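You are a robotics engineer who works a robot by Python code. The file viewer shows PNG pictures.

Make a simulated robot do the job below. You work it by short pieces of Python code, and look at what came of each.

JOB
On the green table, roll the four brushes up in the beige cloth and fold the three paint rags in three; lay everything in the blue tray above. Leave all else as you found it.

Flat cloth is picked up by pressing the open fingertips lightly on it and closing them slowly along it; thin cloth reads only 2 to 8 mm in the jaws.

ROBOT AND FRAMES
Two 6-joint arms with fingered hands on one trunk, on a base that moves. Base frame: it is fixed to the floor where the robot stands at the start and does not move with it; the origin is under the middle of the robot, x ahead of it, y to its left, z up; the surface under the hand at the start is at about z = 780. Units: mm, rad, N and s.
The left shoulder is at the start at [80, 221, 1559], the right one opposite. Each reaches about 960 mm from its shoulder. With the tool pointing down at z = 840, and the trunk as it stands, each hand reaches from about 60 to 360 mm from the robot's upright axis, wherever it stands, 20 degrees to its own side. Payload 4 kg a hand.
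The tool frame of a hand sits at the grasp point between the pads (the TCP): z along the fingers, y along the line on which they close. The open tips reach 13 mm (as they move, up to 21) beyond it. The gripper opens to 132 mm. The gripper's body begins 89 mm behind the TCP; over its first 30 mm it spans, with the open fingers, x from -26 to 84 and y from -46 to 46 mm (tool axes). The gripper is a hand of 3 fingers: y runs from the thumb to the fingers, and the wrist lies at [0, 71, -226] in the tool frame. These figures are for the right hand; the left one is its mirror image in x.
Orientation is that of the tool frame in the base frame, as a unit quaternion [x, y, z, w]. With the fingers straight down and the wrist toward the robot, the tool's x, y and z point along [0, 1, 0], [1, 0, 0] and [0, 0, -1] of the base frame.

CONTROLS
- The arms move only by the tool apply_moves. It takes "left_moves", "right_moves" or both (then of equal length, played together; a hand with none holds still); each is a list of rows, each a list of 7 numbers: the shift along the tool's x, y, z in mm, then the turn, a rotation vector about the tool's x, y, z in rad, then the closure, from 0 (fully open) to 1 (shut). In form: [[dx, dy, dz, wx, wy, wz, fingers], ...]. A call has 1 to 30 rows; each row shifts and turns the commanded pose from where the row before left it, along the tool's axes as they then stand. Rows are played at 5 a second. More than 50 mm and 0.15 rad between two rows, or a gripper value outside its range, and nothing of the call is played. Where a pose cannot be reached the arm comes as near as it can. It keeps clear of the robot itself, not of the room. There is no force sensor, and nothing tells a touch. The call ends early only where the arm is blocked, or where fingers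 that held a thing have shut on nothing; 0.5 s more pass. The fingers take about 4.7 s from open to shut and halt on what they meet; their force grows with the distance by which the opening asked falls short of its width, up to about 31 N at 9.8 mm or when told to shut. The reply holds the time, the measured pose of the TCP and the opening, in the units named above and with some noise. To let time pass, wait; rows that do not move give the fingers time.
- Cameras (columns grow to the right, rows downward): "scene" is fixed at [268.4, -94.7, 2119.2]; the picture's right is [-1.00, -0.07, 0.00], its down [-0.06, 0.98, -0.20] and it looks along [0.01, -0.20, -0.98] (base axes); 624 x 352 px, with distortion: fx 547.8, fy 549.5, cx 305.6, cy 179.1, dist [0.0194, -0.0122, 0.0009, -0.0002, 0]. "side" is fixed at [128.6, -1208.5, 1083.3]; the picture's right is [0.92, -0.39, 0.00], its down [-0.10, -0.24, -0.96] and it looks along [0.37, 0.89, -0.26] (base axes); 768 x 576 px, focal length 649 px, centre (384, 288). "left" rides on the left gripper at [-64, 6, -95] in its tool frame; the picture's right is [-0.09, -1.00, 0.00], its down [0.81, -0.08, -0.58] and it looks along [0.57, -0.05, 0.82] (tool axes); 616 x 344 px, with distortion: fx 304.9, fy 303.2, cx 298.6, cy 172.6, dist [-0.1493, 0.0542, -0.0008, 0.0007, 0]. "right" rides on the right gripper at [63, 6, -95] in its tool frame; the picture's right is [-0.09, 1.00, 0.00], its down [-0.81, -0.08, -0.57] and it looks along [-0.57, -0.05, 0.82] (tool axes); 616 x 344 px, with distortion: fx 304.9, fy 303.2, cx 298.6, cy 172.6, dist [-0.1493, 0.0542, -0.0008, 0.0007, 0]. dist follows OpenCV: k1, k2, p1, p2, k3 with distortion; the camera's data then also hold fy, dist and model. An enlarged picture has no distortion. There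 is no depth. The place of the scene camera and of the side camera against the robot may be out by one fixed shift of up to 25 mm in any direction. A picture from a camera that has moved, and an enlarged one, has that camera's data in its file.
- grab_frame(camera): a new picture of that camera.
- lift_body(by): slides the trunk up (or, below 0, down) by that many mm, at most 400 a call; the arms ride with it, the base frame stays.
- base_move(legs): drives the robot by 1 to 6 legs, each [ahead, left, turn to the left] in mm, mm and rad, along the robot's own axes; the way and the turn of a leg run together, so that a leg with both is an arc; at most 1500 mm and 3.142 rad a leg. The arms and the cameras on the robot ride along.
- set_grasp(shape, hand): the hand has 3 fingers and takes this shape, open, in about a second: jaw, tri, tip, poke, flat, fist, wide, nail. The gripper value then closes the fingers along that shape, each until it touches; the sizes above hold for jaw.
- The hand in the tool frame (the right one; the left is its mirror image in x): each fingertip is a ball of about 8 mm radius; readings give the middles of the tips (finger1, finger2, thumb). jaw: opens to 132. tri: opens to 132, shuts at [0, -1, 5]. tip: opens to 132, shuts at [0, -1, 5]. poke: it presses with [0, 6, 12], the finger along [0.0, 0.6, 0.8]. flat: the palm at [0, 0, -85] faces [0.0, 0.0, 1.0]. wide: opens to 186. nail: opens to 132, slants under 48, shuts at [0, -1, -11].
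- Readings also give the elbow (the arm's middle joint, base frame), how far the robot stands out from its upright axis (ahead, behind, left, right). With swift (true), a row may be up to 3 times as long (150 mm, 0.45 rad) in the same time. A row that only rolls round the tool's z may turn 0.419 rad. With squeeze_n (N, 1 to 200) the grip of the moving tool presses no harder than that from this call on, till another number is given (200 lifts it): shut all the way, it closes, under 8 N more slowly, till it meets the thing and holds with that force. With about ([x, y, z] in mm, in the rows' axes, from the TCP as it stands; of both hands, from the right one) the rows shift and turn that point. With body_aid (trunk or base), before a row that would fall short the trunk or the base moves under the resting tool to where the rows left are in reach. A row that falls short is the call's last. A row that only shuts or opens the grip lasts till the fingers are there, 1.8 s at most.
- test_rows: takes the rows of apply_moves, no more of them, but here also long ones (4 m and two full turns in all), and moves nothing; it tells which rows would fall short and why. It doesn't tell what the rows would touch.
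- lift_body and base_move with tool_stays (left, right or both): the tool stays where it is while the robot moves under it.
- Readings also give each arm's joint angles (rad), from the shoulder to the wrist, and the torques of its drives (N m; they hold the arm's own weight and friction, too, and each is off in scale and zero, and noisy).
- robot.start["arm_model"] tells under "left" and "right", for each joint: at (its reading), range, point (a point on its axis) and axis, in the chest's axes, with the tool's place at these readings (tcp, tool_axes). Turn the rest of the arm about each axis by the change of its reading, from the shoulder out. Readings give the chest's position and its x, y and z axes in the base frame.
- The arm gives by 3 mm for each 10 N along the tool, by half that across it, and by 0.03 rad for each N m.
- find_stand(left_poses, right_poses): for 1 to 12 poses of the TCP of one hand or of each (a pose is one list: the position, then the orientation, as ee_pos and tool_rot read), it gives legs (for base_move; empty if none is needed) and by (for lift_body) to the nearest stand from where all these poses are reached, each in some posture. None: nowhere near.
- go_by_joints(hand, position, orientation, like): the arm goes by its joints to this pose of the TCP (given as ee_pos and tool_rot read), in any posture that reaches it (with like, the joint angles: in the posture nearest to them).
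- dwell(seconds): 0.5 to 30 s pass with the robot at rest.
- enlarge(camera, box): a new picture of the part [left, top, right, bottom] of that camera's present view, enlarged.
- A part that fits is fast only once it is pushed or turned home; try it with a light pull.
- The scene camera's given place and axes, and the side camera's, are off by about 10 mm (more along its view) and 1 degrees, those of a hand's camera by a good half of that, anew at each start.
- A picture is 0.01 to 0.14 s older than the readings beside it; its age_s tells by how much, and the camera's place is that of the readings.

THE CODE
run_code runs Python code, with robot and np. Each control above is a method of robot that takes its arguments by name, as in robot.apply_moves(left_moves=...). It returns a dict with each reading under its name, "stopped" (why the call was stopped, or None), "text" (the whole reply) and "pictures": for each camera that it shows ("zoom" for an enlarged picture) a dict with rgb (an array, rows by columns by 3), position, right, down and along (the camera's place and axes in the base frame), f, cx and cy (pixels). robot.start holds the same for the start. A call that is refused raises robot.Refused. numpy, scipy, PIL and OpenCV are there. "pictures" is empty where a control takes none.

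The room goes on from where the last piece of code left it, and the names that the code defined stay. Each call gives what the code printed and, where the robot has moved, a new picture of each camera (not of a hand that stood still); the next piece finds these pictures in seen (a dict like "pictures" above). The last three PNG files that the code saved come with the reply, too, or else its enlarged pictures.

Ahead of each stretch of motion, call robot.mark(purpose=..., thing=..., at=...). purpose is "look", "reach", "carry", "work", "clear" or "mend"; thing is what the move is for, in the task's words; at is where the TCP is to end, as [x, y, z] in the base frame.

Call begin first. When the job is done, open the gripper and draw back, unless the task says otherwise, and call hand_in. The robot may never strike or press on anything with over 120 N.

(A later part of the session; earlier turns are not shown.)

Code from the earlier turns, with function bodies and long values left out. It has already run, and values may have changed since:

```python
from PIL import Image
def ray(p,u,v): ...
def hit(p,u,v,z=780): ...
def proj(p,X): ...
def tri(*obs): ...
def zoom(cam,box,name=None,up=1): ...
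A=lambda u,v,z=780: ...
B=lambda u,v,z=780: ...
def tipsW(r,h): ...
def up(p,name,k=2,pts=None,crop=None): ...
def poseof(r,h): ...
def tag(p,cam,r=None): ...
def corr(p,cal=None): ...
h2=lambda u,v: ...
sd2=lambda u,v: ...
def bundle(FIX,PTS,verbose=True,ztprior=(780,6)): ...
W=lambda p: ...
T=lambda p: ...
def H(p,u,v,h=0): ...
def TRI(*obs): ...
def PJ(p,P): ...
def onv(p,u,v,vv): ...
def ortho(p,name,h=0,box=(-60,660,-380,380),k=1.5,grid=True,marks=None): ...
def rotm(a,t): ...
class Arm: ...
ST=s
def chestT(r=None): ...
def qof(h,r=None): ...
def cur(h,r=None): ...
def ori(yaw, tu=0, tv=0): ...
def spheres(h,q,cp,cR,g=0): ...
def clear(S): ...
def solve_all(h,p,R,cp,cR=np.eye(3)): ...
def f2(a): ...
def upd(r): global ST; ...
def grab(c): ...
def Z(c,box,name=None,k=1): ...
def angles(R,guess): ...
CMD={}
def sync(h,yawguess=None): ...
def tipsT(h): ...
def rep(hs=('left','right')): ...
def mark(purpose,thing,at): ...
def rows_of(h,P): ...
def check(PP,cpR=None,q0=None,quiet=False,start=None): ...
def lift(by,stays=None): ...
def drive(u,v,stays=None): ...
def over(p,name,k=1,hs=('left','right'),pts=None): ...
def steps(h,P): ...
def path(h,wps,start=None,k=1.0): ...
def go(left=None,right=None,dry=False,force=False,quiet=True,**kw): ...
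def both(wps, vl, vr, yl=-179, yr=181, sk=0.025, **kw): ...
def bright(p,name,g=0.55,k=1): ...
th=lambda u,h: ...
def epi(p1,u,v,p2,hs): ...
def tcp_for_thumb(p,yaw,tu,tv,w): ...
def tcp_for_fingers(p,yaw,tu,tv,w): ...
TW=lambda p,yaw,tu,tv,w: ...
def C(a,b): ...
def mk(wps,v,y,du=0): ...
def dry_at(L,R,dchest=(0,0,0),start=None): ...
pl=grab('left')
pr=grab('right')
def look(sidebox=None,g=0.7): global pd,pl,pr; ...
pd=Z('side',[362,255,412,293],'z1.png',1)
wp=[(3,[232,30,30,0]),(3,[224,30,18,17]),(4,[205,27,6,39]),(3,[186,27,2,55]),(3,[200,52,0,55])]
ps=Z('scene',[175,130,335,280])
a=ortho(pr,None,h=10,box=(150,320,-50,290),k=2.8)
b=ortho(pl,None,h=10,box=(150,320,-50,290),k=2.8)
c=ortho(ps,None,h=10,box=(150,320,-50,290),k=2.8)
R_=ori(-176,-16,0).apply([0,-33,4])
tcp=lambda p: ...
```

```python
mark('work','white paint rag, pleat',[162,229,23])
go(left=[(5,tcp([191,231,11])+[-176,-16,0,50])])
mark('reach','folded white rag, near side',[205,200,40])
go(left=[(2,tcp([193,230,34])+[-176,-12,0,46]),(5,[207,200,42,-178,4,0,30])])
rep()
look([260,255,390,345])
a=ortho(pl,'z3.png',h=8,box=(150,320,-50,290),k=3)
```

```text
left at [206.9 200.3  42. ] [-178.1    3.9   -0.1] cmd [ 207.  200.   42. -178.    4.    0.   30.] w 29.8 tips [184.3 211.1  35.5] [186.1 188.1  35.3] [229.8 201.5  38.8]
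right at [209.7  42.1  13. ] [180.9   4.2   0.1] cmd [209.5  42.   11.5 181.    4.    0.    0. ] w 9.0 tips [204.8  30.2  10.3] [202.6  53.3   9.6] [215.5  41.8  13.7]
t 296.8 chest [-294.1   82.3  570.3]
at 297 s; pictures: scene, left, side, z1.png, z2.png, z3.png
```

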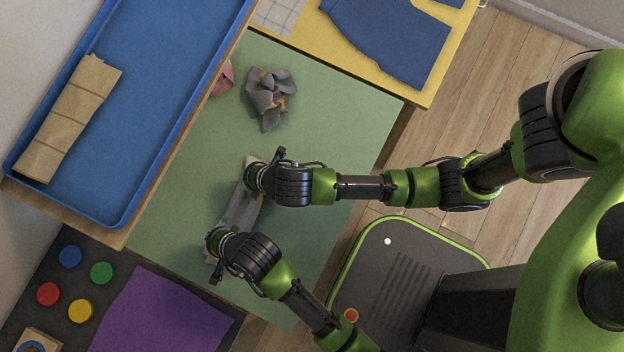

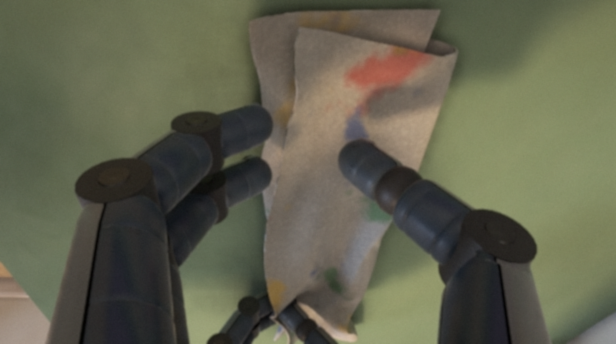

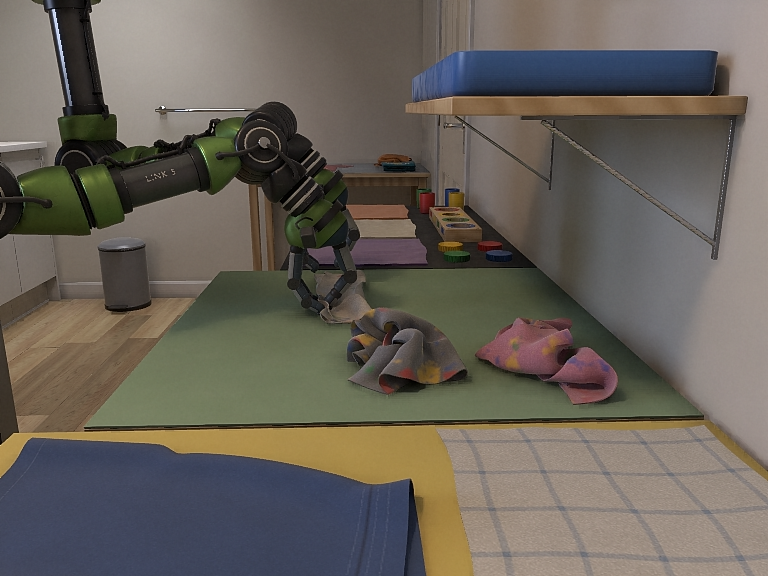

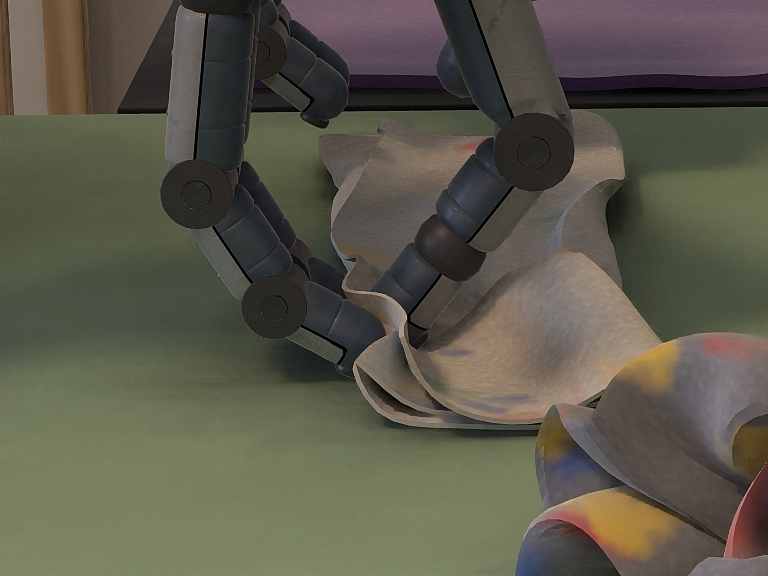

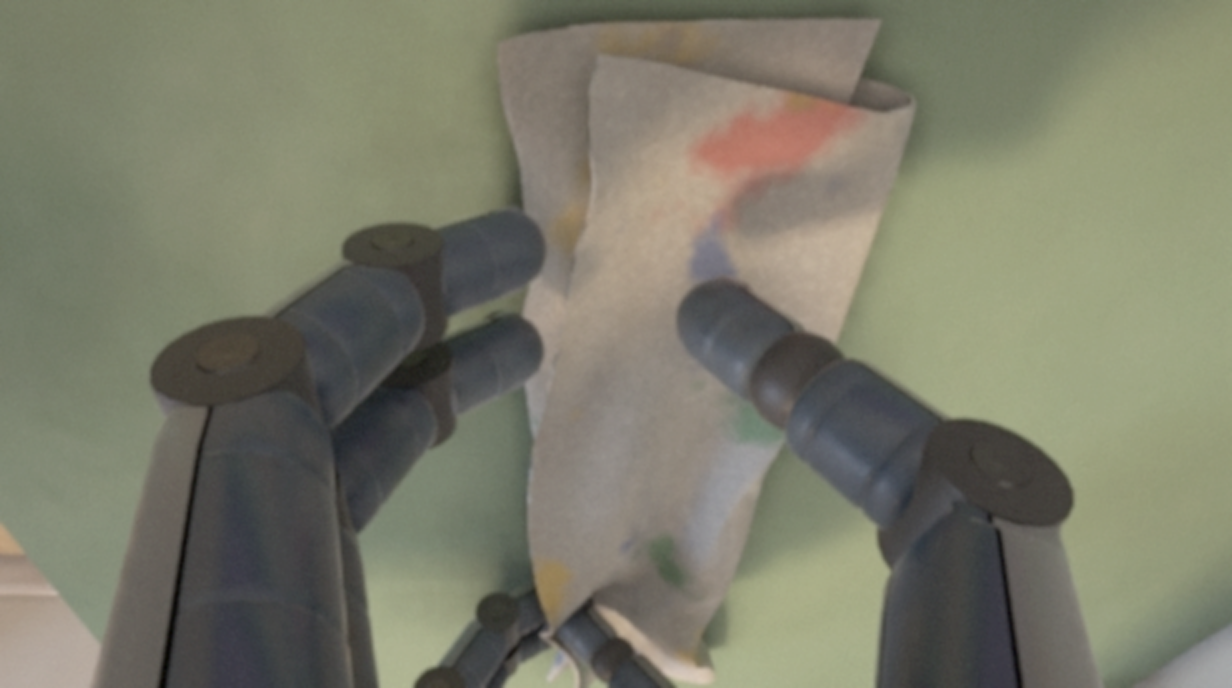

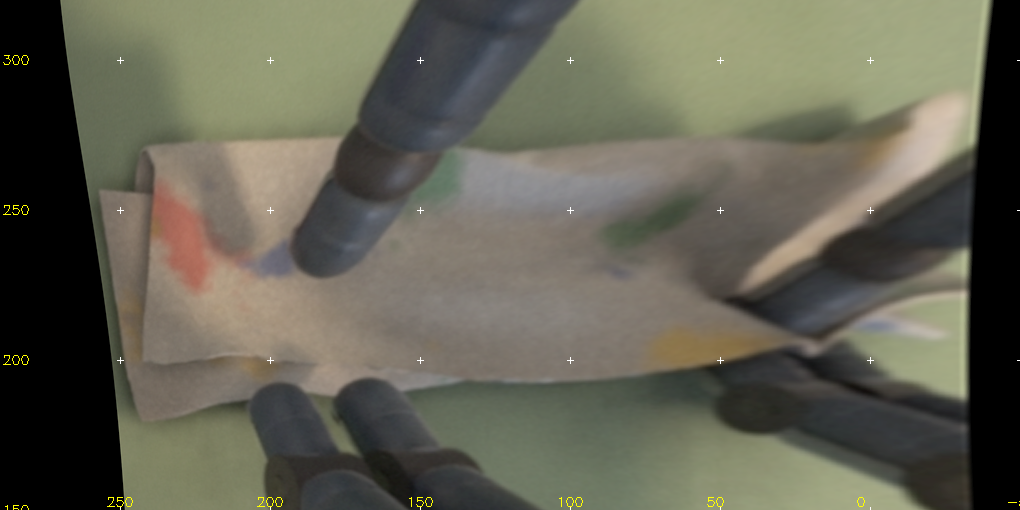

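```python
mark('reach','folded white rag, near side',[201,192,13])
go(left=[(4,[200.5,192,13,-178,4,0,30]),(9,[200.5,192,11.5,-178,4,0,2]),(3,[None]*6+[0])])
rep(['left'])
mark('carry','folded white rag',[432,129,326])
go(left=[(5,[203,193,85,-178,12,0,0])],right=[(5,[207,42,85,181,12,0,0])])
rep()
look([260,215,400,345])
```

```text
left at [200.9 192.1  13.3] [-178.1    4.2   -0. ] cmd [ 200.5  192.    11.5 -178.     4.     0.     0. ] w 9.0 tips [192.6 204.1   9.1] [194.8 179.4  10.5] [206.9 192.4  13.2]
t 301.4 chest [-294.9   82.2  570.4]
left at [203.1 193.6  84. ] [-178.3   12.2   -0.1] cmd [ 203.  193.   85. -178.   12.    0.    0.] w 8.6 tips [197.3 205.6  79.4] [197.4 180.9  80.3] [209.  193.9  84.8]
right at [206.6  42.1  84.9] [181.   11.9  -0.2] cmd [207.  42.  85. 181.  12.   0.   0.] w 8.8 tips [202.1  30.2  81.6] [200.   53.3  80.5] [212.2  41.9  86.4]
t 302.9 chest [-294.    82.3  570.3]
at 303 s; pictures: scene, right, left, side, z1.png, z2.png, z3.png
```

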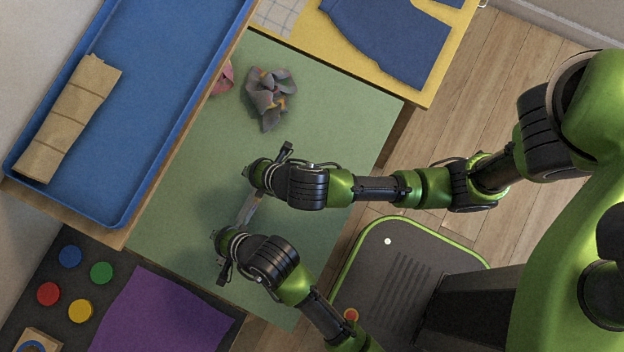

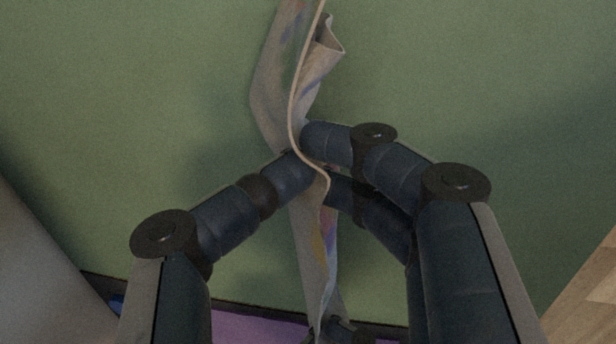

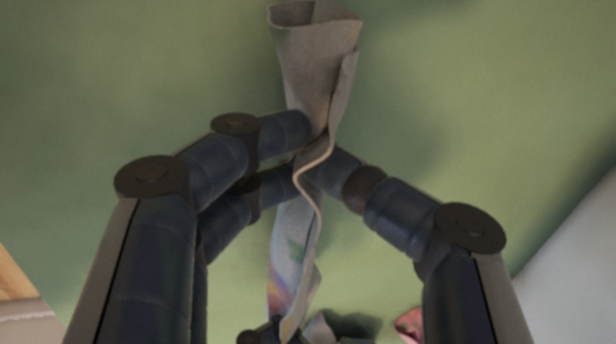

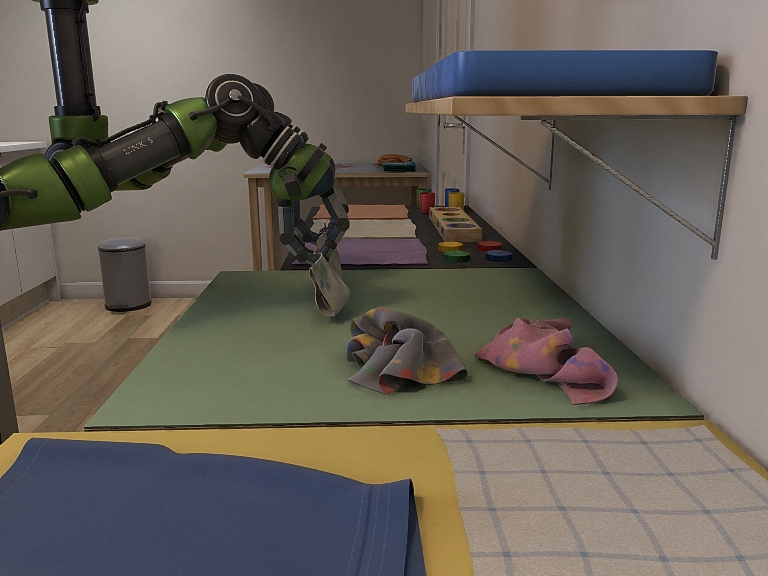

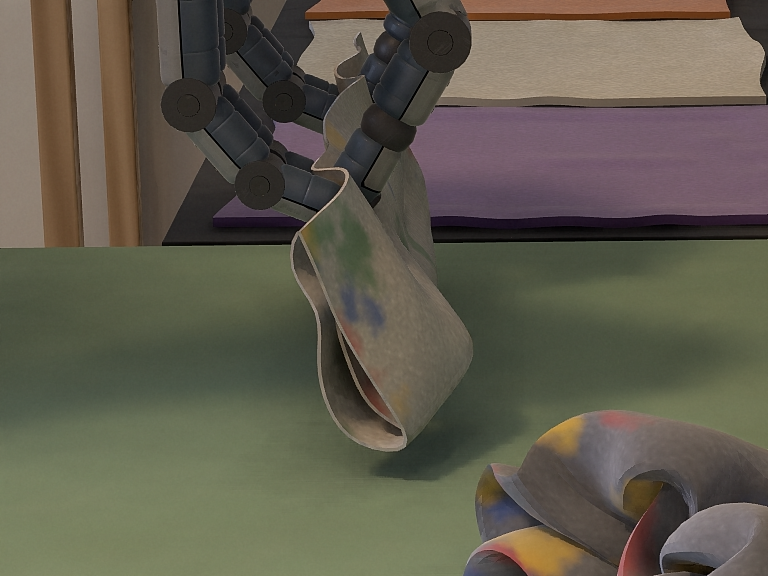

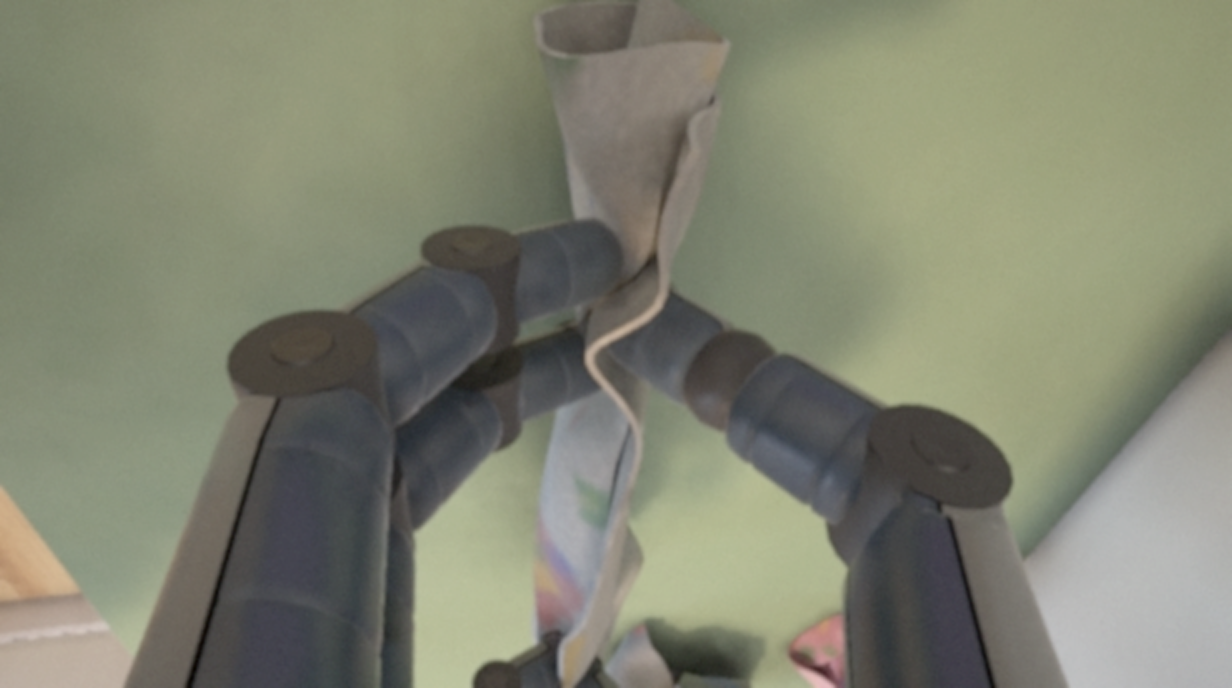

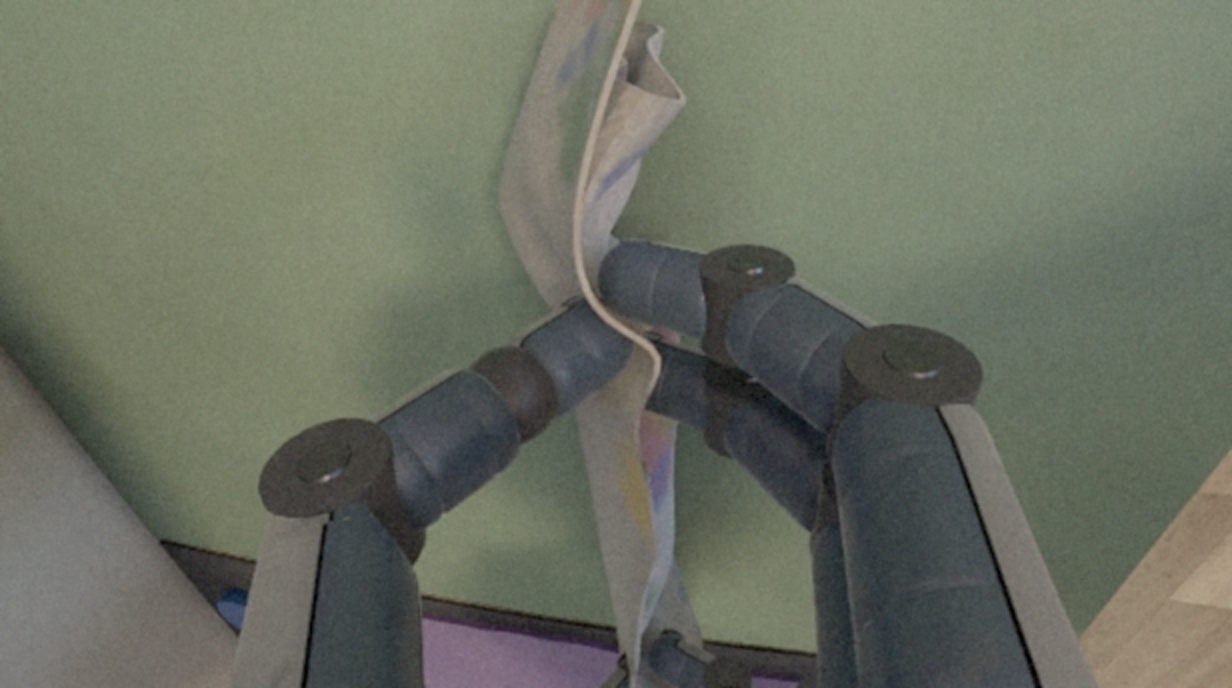

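```python
lift(150)
for h in CMD: CMD[h][6]=0
wp=[(5,[245,400,14,0]),(3,[335,438,16,0]),(3,[450,432,20,0]),(3,[482,385,24,0]),(3,[455,350,25,0]),(3,[430,327,22,0])]
go(left=mk(wp,203,-177),right=mk(wp,51.6,182),quiet=False)
rep()
look()
ps=Z('scene',[20,60,220,230],'z1.png',2)
```

```text
left n 20 step 46 0.026 unreach [] margin [1.53 1.04 0.29 2.54 0.44 0.05] |q5|min 0.95 dq 0.15 clear 11 knuckle/trayF @19 qend [-0.19 0.40 1.63 -0.26 -0.98 -2.86]
right n 20 step 46 0.026 unreach [] margin [1.33 1.15 0.41 2.44 0.46 0.11] |q5|min 0.92 dq 0.15 clear 11 knuckle/trayF @19 qend [-0.38 0.48 1.51 -0.36 -0.96 -2.78]
arms 25 wrist/wrist @7
left at [431.4 203.5 328.5] [-176.7   22.    -0.1] cmd [ 430.  203.  327. -177.   22.    0.    0.] w 8.6 tips [426.2 215.3 322.8] [426.8 190.7 324.1] [437.1 204.  330.3]
right at [430.7  51.6 329.2] [182.   22.3   0.1] cmd [430.   51.6 327.  182.   22.    0.    0. ] w 8.6 tips [427.1  39.6 325.2] [424.8  62.7 323.7] [433.8  51.9 331.4]
t 310.5 chest [-291.3   82.3  720.2]
at 311 s; pictures: scene, right, left, side, z2.png, z3.png, z1.png
```

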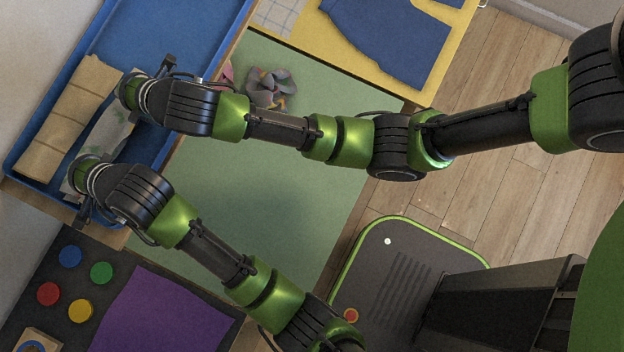

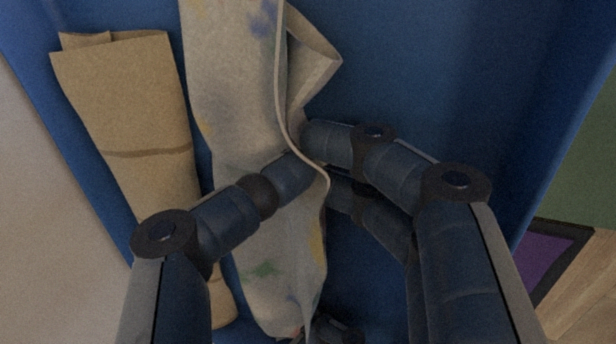

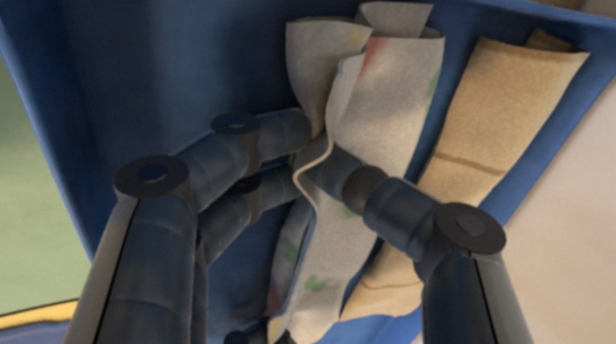

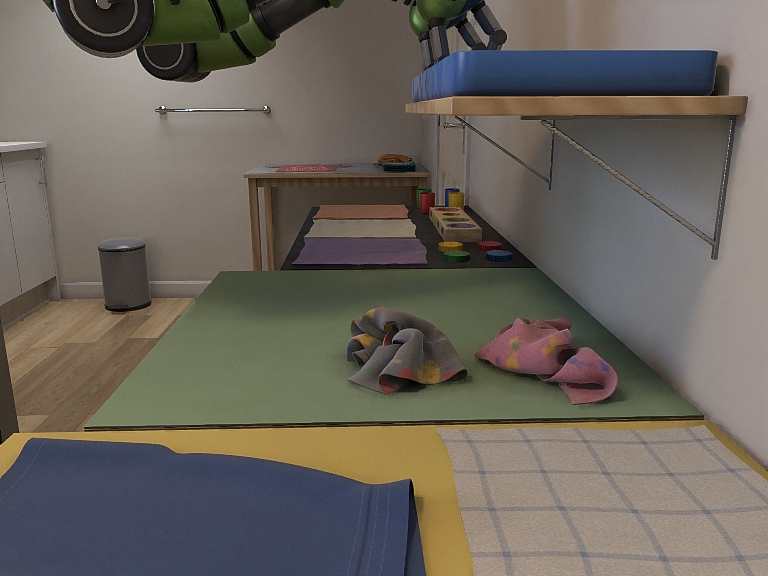

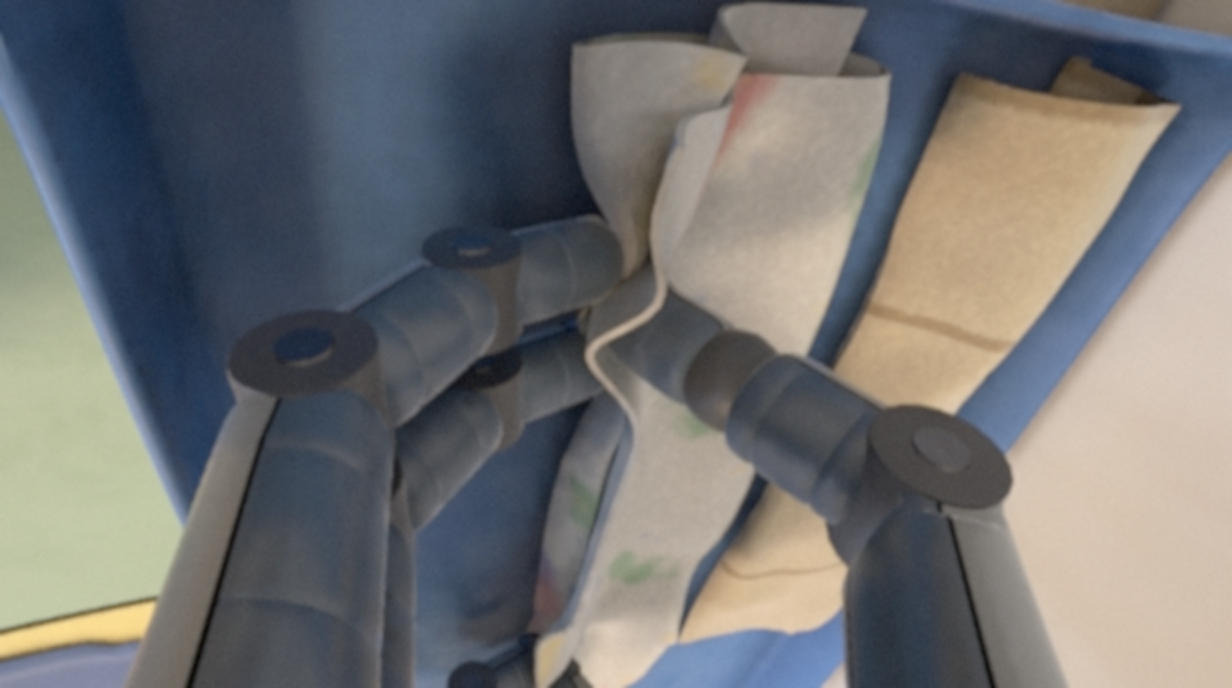

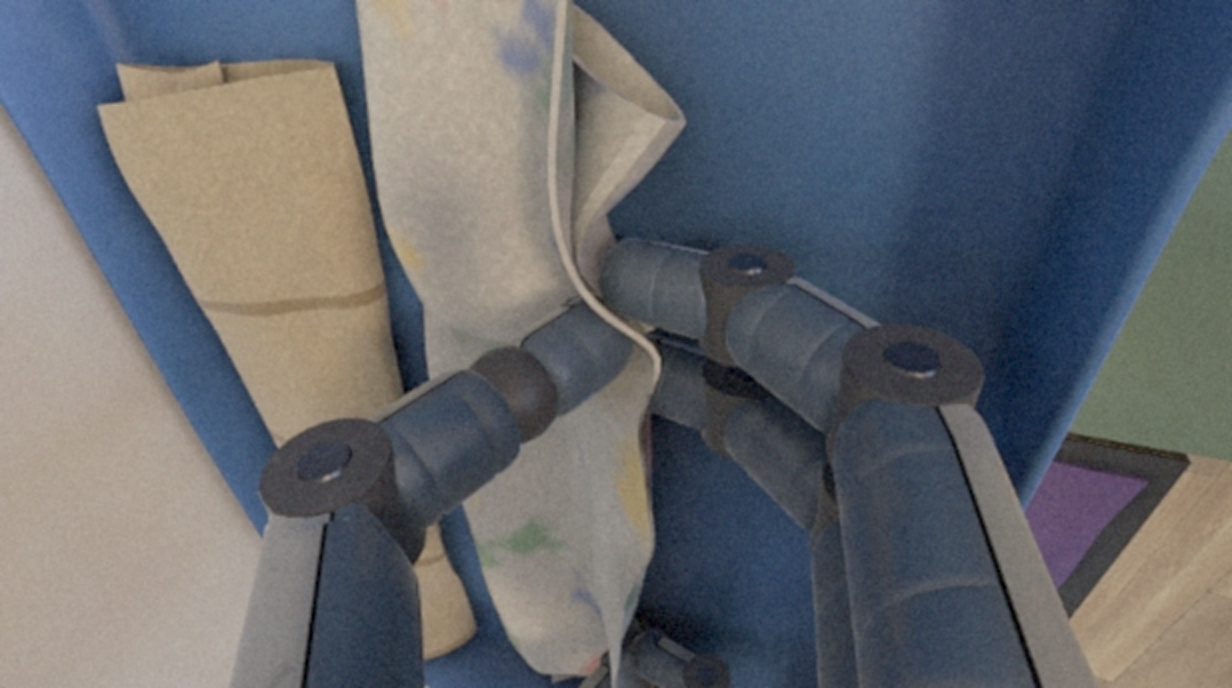

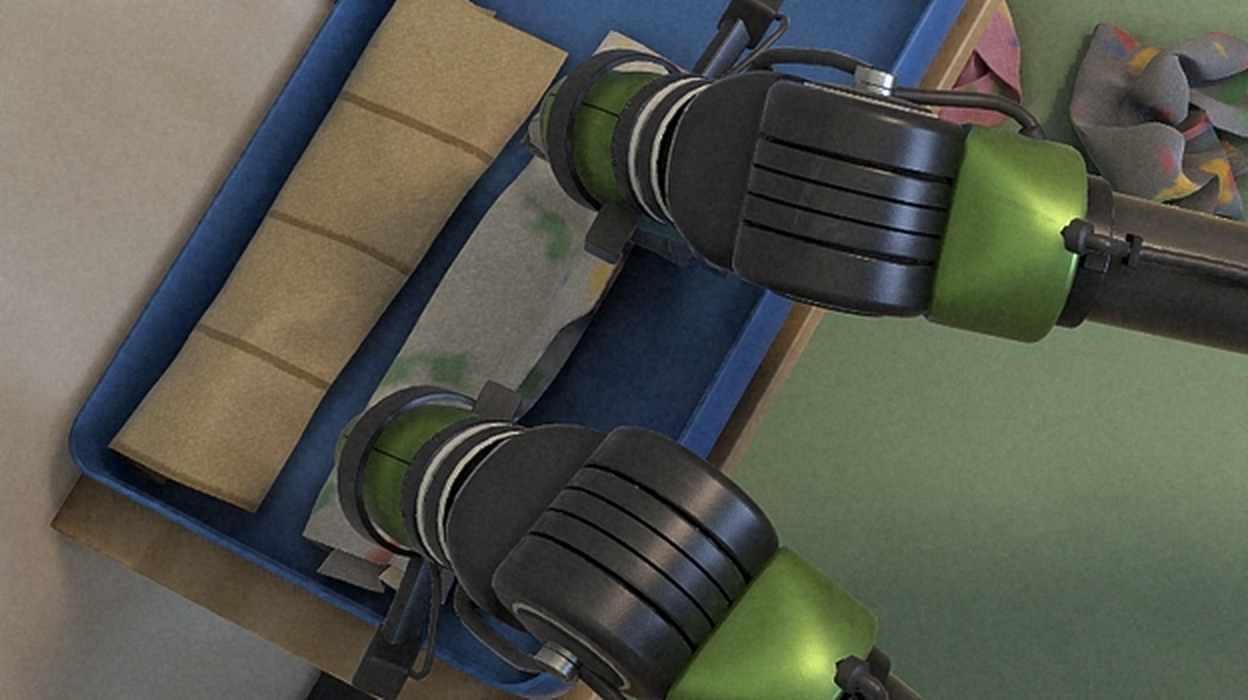

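```python
mark('clear','folded white rag',[395,128,400])
wp=[(3,[420,327,10,16]),(3,[412,328,-2,28]),(2,[407,337,-9,37]),(2,[399,352,-12,46]),(3,[395,402,-4,56])]
go(left=mk(wp,203,-172),right=mk(wp,51.6,181),quiet=False)
rep()
look()
ps=Z('scene',[20,60,220,230],'z1.png',2)
```

```text
left n 13 step 22 0.095 unreach [] margin [1.68 1.44 0.93 2.59 0.39 0.12] |q5|min 1.04 dq 0.10 clear 12 knuckle/trayF @0 qend [-0.18 0.69 1.53 -0.20 -1.62 -2.88]
right n 13 step 22 0.086 unreach [] margin [1.49 1.36 1.06 2.52 0.45 0.12] |q5|min 1.01 dq 0.10 clear 12 knuckle/trayF @0 qend [-0.34 0.76 1.41 -0.18 -1.56 -2.89]
arms 18 wrist/wrist @12
left at [395.6 203.7 402.8] [-171.7   -4.2    0.2] cmd [ 395.  203.  402. -172.   -4.    0.   56.] w 55.2 tips [358.8 210.3 400.4] [361.5 187.1 400.9] [431.6 209.1 396.1]
right at [394.7  50.8 403.7] [180.9  -3.7   0.2] cmd [395.   51.6 402.  181.   -4.    0.   56. ] w 54.8 tips [359.5  37.7 399.6] [359.3  62.6 400.2] [431.6  51.1 397.4]
t 314.3 chest [-290.6   82.4  720.2]
at 314 s; pictures: scene, right, left, side, z2.png, z3.png, z1.png
```

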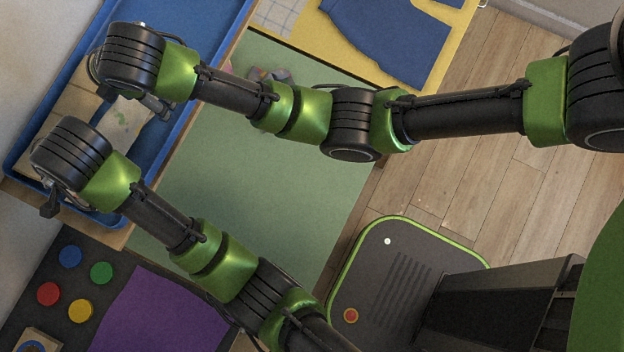

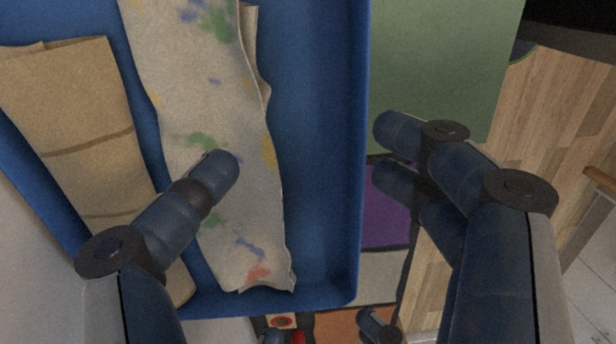

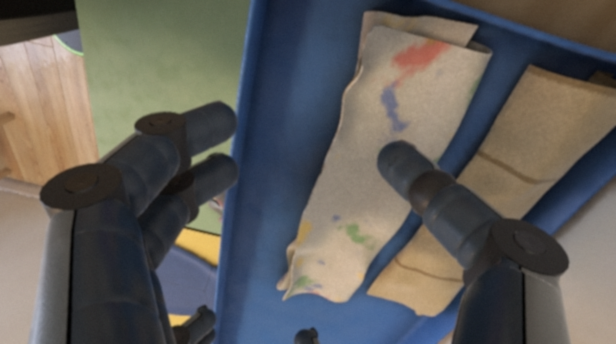

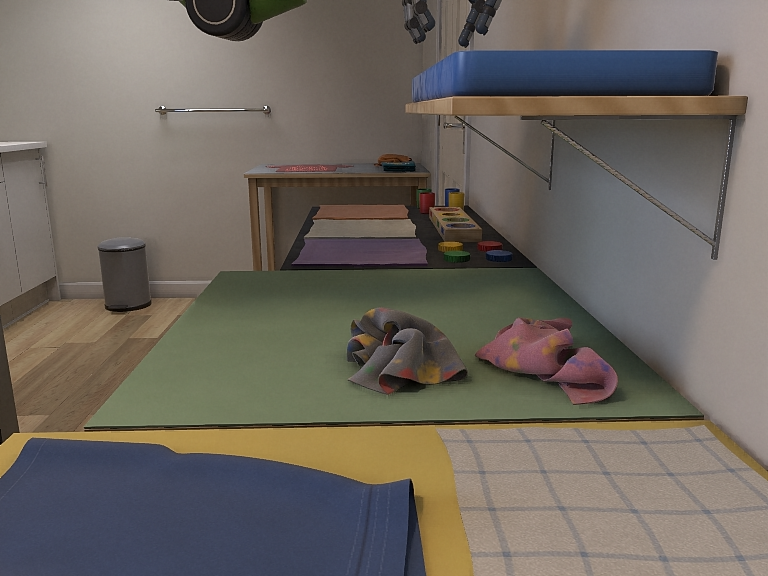

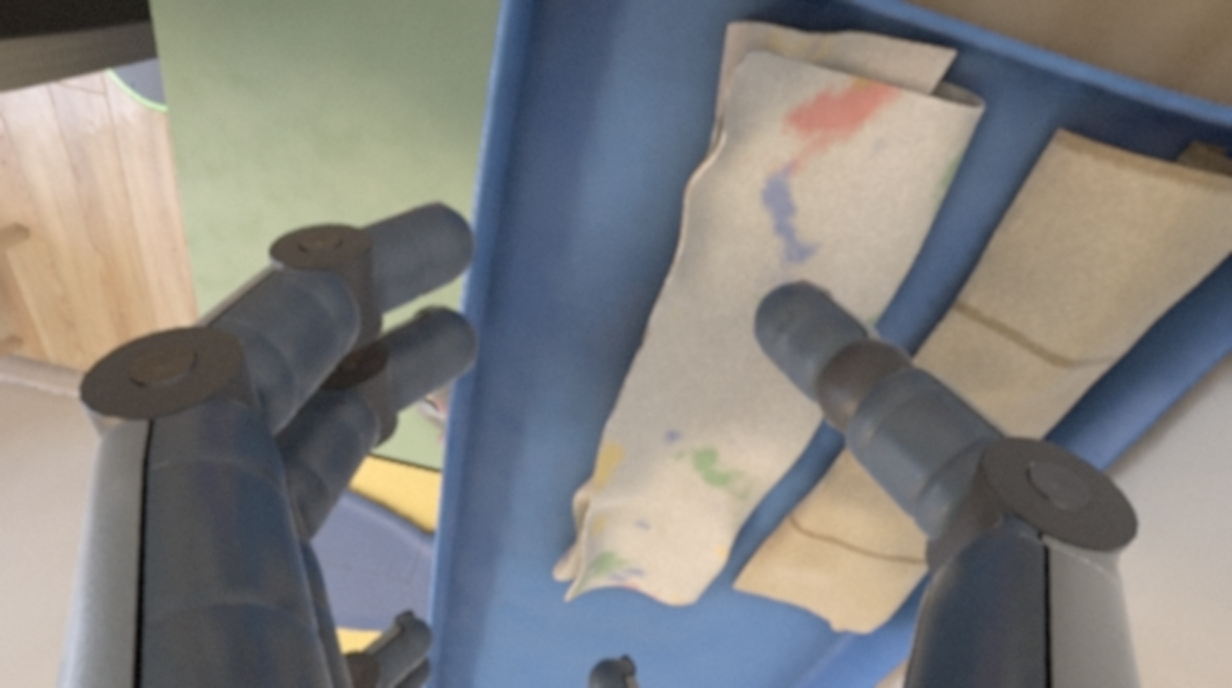

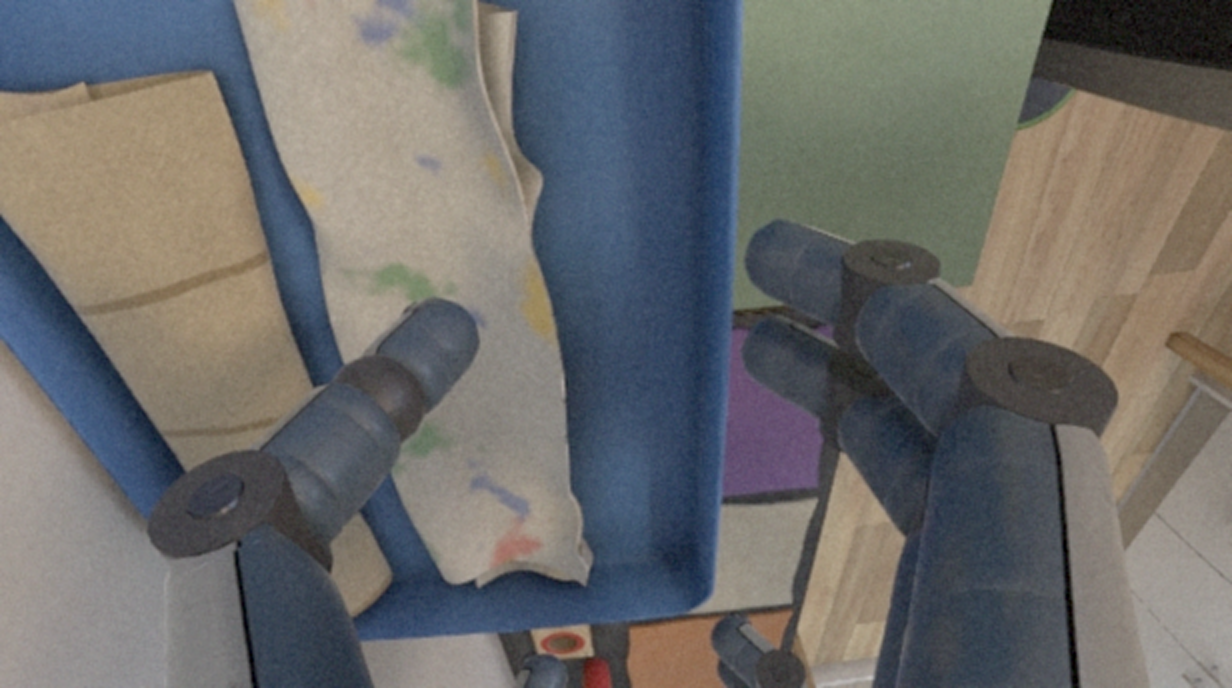

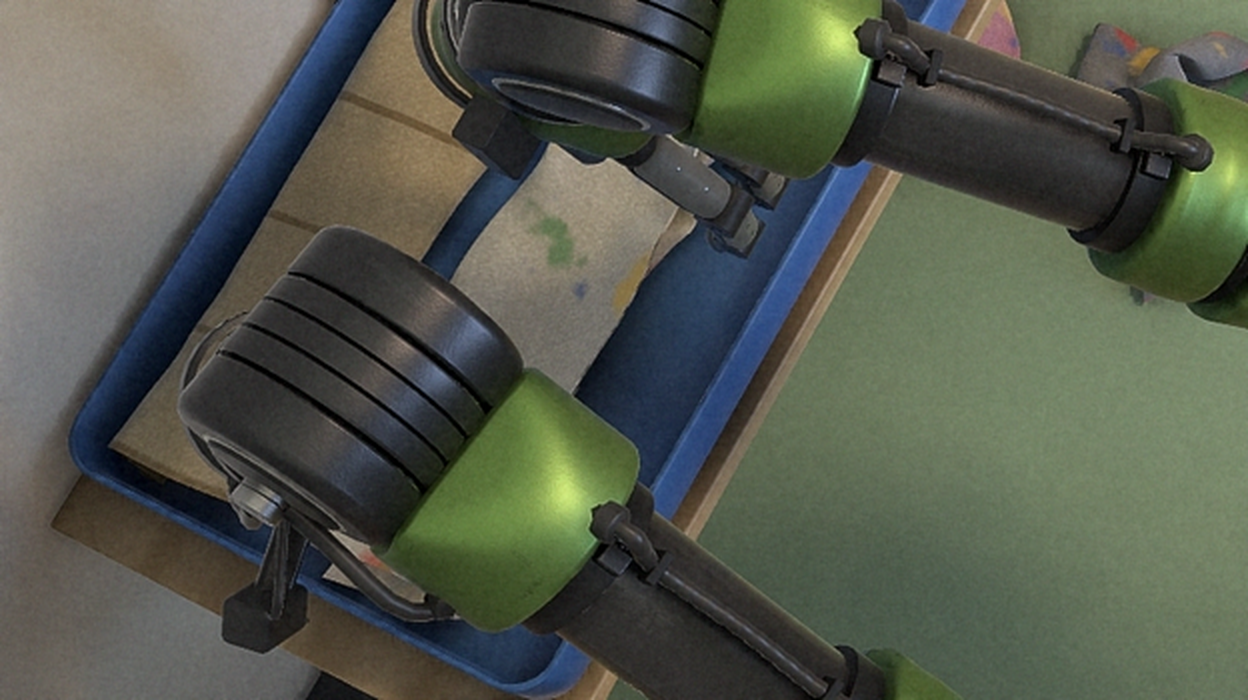

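```python
print({k:v for k,v in ST.items() if k not in('text','pictures') and ('stand' in k or 'out' in k or 'robot' in k)})
ps=Z('scene',[300,40,620,300],'z1.png',2)
pd=Z('side',[0,250,300,576],'z2.png',1)
pf=grab('scene')
ortho(pf,'z3.png',h=-779,box=(-700,300,-900,500),k=0.8)
```

```text
{"left joints allow a turn about the tool's z of": [0.0, -1.047], "right joints allow a turn about the tool's z of": [1.222, 0.0], 'robot x, y, heading': [-44.1, -115.3, -0.395], 'stands out': [770.0, 290.0, 300.0, 310.0]}
at 314 s; pictures: z1.png, z2.png, z3.png
```

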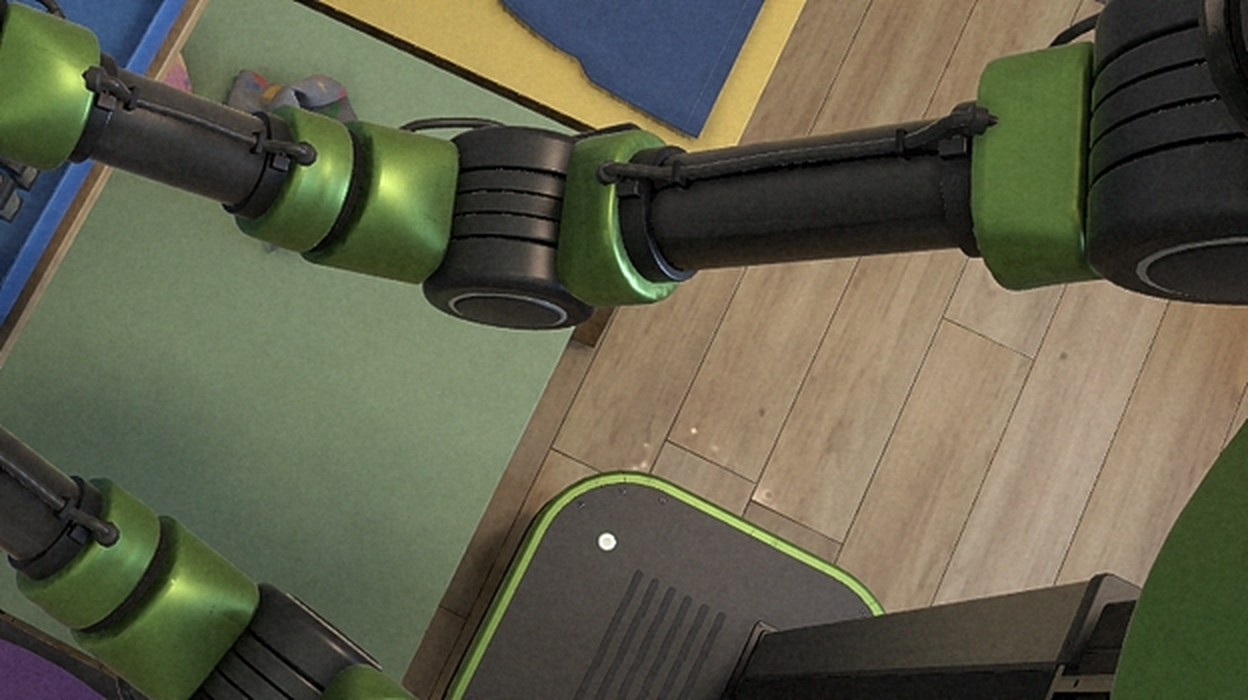

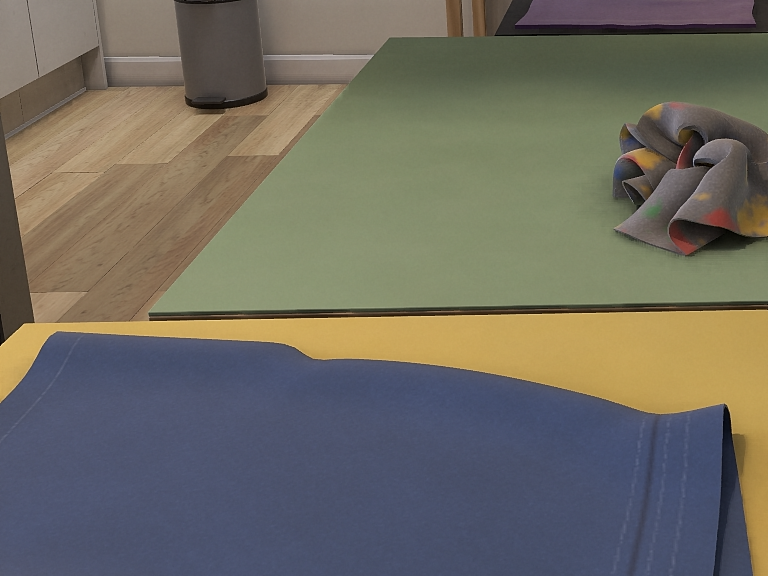

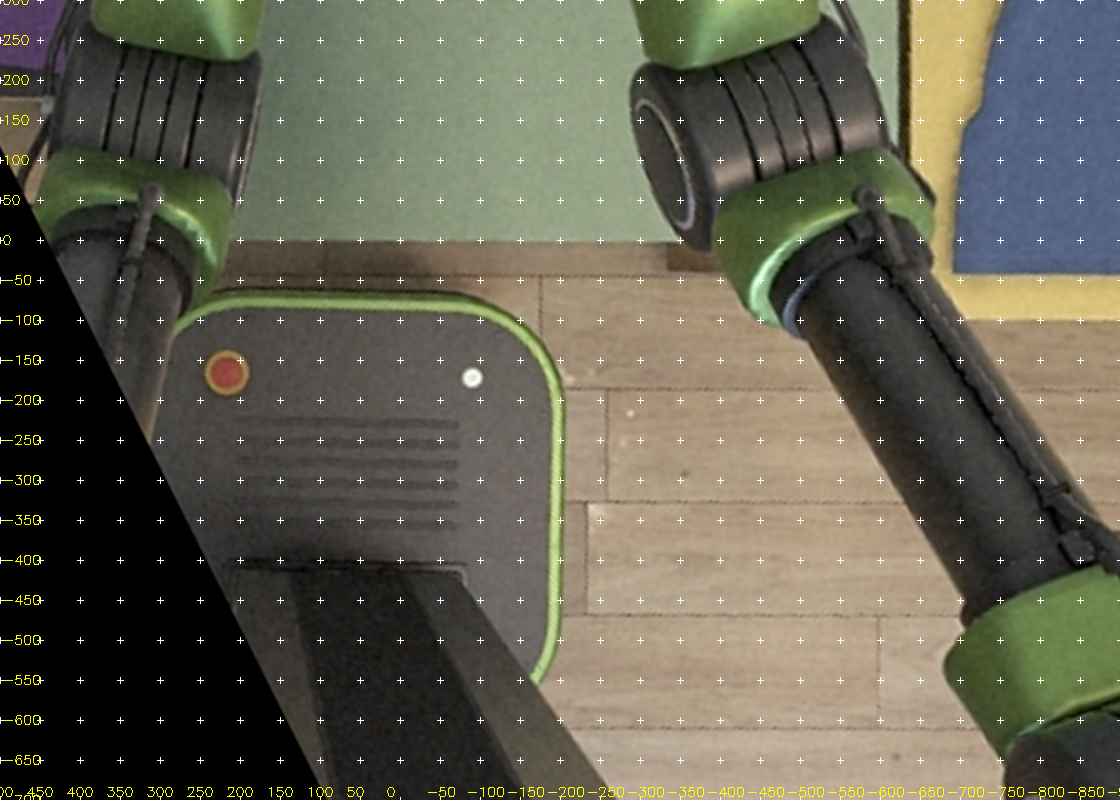

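```python
mark('clear','folded white rag',[165,128,190])
go(left=[(4,[270,203,402,-172,6,0,45]),(4,[185,200,335,-172,12,0,30])],right=[(4,[270,52,402,178,6,0,45]),(4,[185,55,335,172,12,0,30])],quiet=False)
lift(-150)
for h in CMD: CMD[h][6]=30
rep()
ps=Z('scene',[215,55,325,140],'z1.png',2)
pd=Z('side',[335,295,480,404],'z2.png',1)
ortho(ps,'z3.png',h=20,box=(220,410,-280,-50),k=4.5)
```

```text
left n 8 step 41 0.058 unreach [] margin [1.50 1.11 0.23 2.47 0.31 0.12] |q5|min 1.46 dq 0.19 clear 102 knuckle/trayF @2 qend [-0.37 -0.05 2.34 -0.39 -1.46 -2.74]
right n 8 step 41 0.060 unreach [] margin [1.24 1.23 0.37 2.31 0.35 0.12] |q5|min 1.52 dq 0.19 clear 102 knuckle/trayF @2 qend [-0.63 0.08 2.20 -0.55 -1.52 -2.57]
arms 3 wrist/wrist @7
Traceback (most recent call last):
  File "code133", line 2, in <module>
    go(left=[(4,[270,203,402,-172,6,0,45]),(4,[185,200,335,-172,12,0,30])],right=[(4,[270,52,402,178,6,0,45]),(4,[185,55,335,172,12,0,30])],quiet=False)
    ~~^^^^^^^^^^^^^^^^^^^^^^^^^^^^^^^^^^^^^^^^^^^^^^^^^^^^^^^^^^^^^^^^^^^^^^^^^^^^^^^^^^^^^^^^^^^^^^^^^^^^^^^^^^^^^^^^^^^^^^^^^^^^^^^^^^^^^^^^^^^^^^^^^^
  File "code30", line 24, in go
    if not ok and not force: raise Exception('check failed')
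                             ^^^^^^^^^^^^^^^^^^^^^^^^^^^^^^^
Exception: check failed
at 314 s; pictures: none, as the robot has not moved
```

```python
go(left=[(4,[270,208,402,-174,6,0,45]),(4,[185,215,335,-175,12,0,30])],right=[(4,[270,52,402,179,6,0,45]),(4,[185,52,335,177,12,0,30])],quiet=False)
lift(-150)
for h in CMD: CMD[h][6]=30
rep()
ps=Z('scene',[215,55,325,140],'z1.png',2)
pd=Z('side',[335,295,480,404],'z2.png',1)
ortho(ps,'z3.png',h=20,box=(220,410,-280,-50),k=4.5)
```

```text
left n 8 step 41 0.059 unreach [] margin [1.56 1.09 0.21 2.55 0.32 0.10] |q5|min 1.43 dq 0.19 clear 102 knuckle/trayF @2 qend [-0.31 -0.06 2.36 -0.31 -1.43 -2.82]
right n 8 step 41 0.059 unreach [] margin [1.26 1.22 0.35 2.37 0.35 0.12] |q5|min 1.49 dq 0.19 clear 102 knuckle/trayF @2 qend [-0.61 0.06 2.21 -0.49 -1.49 -2.66]
arms 18 wrist/wrist @0
left at [185.3 215.  186.8] [-174.5   11.6    0. ] cmd [ 185.3  215.   186.8 -174.5   11.6    0.    30. ] w 29.0 tips [162.8 224.6 176.9] [164.9 200.3 177. ] [210.3 217.2 187.9]
right at [184.4  51.6 187.1] [176.9  12.3   0.3] cmd [184.4  51.6 187.1 176.9  12.3   0.3  30. ] w 29.2 tips [162.7  40.9 177.3] [164.1  64.3 177.6] [209.2  50.3 188.3]
t 318.9 chest [-293.5   82.4  570.4]
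at 319 s; pictures: scene, right, left, side, z1.png, z2.png, z3.png
```

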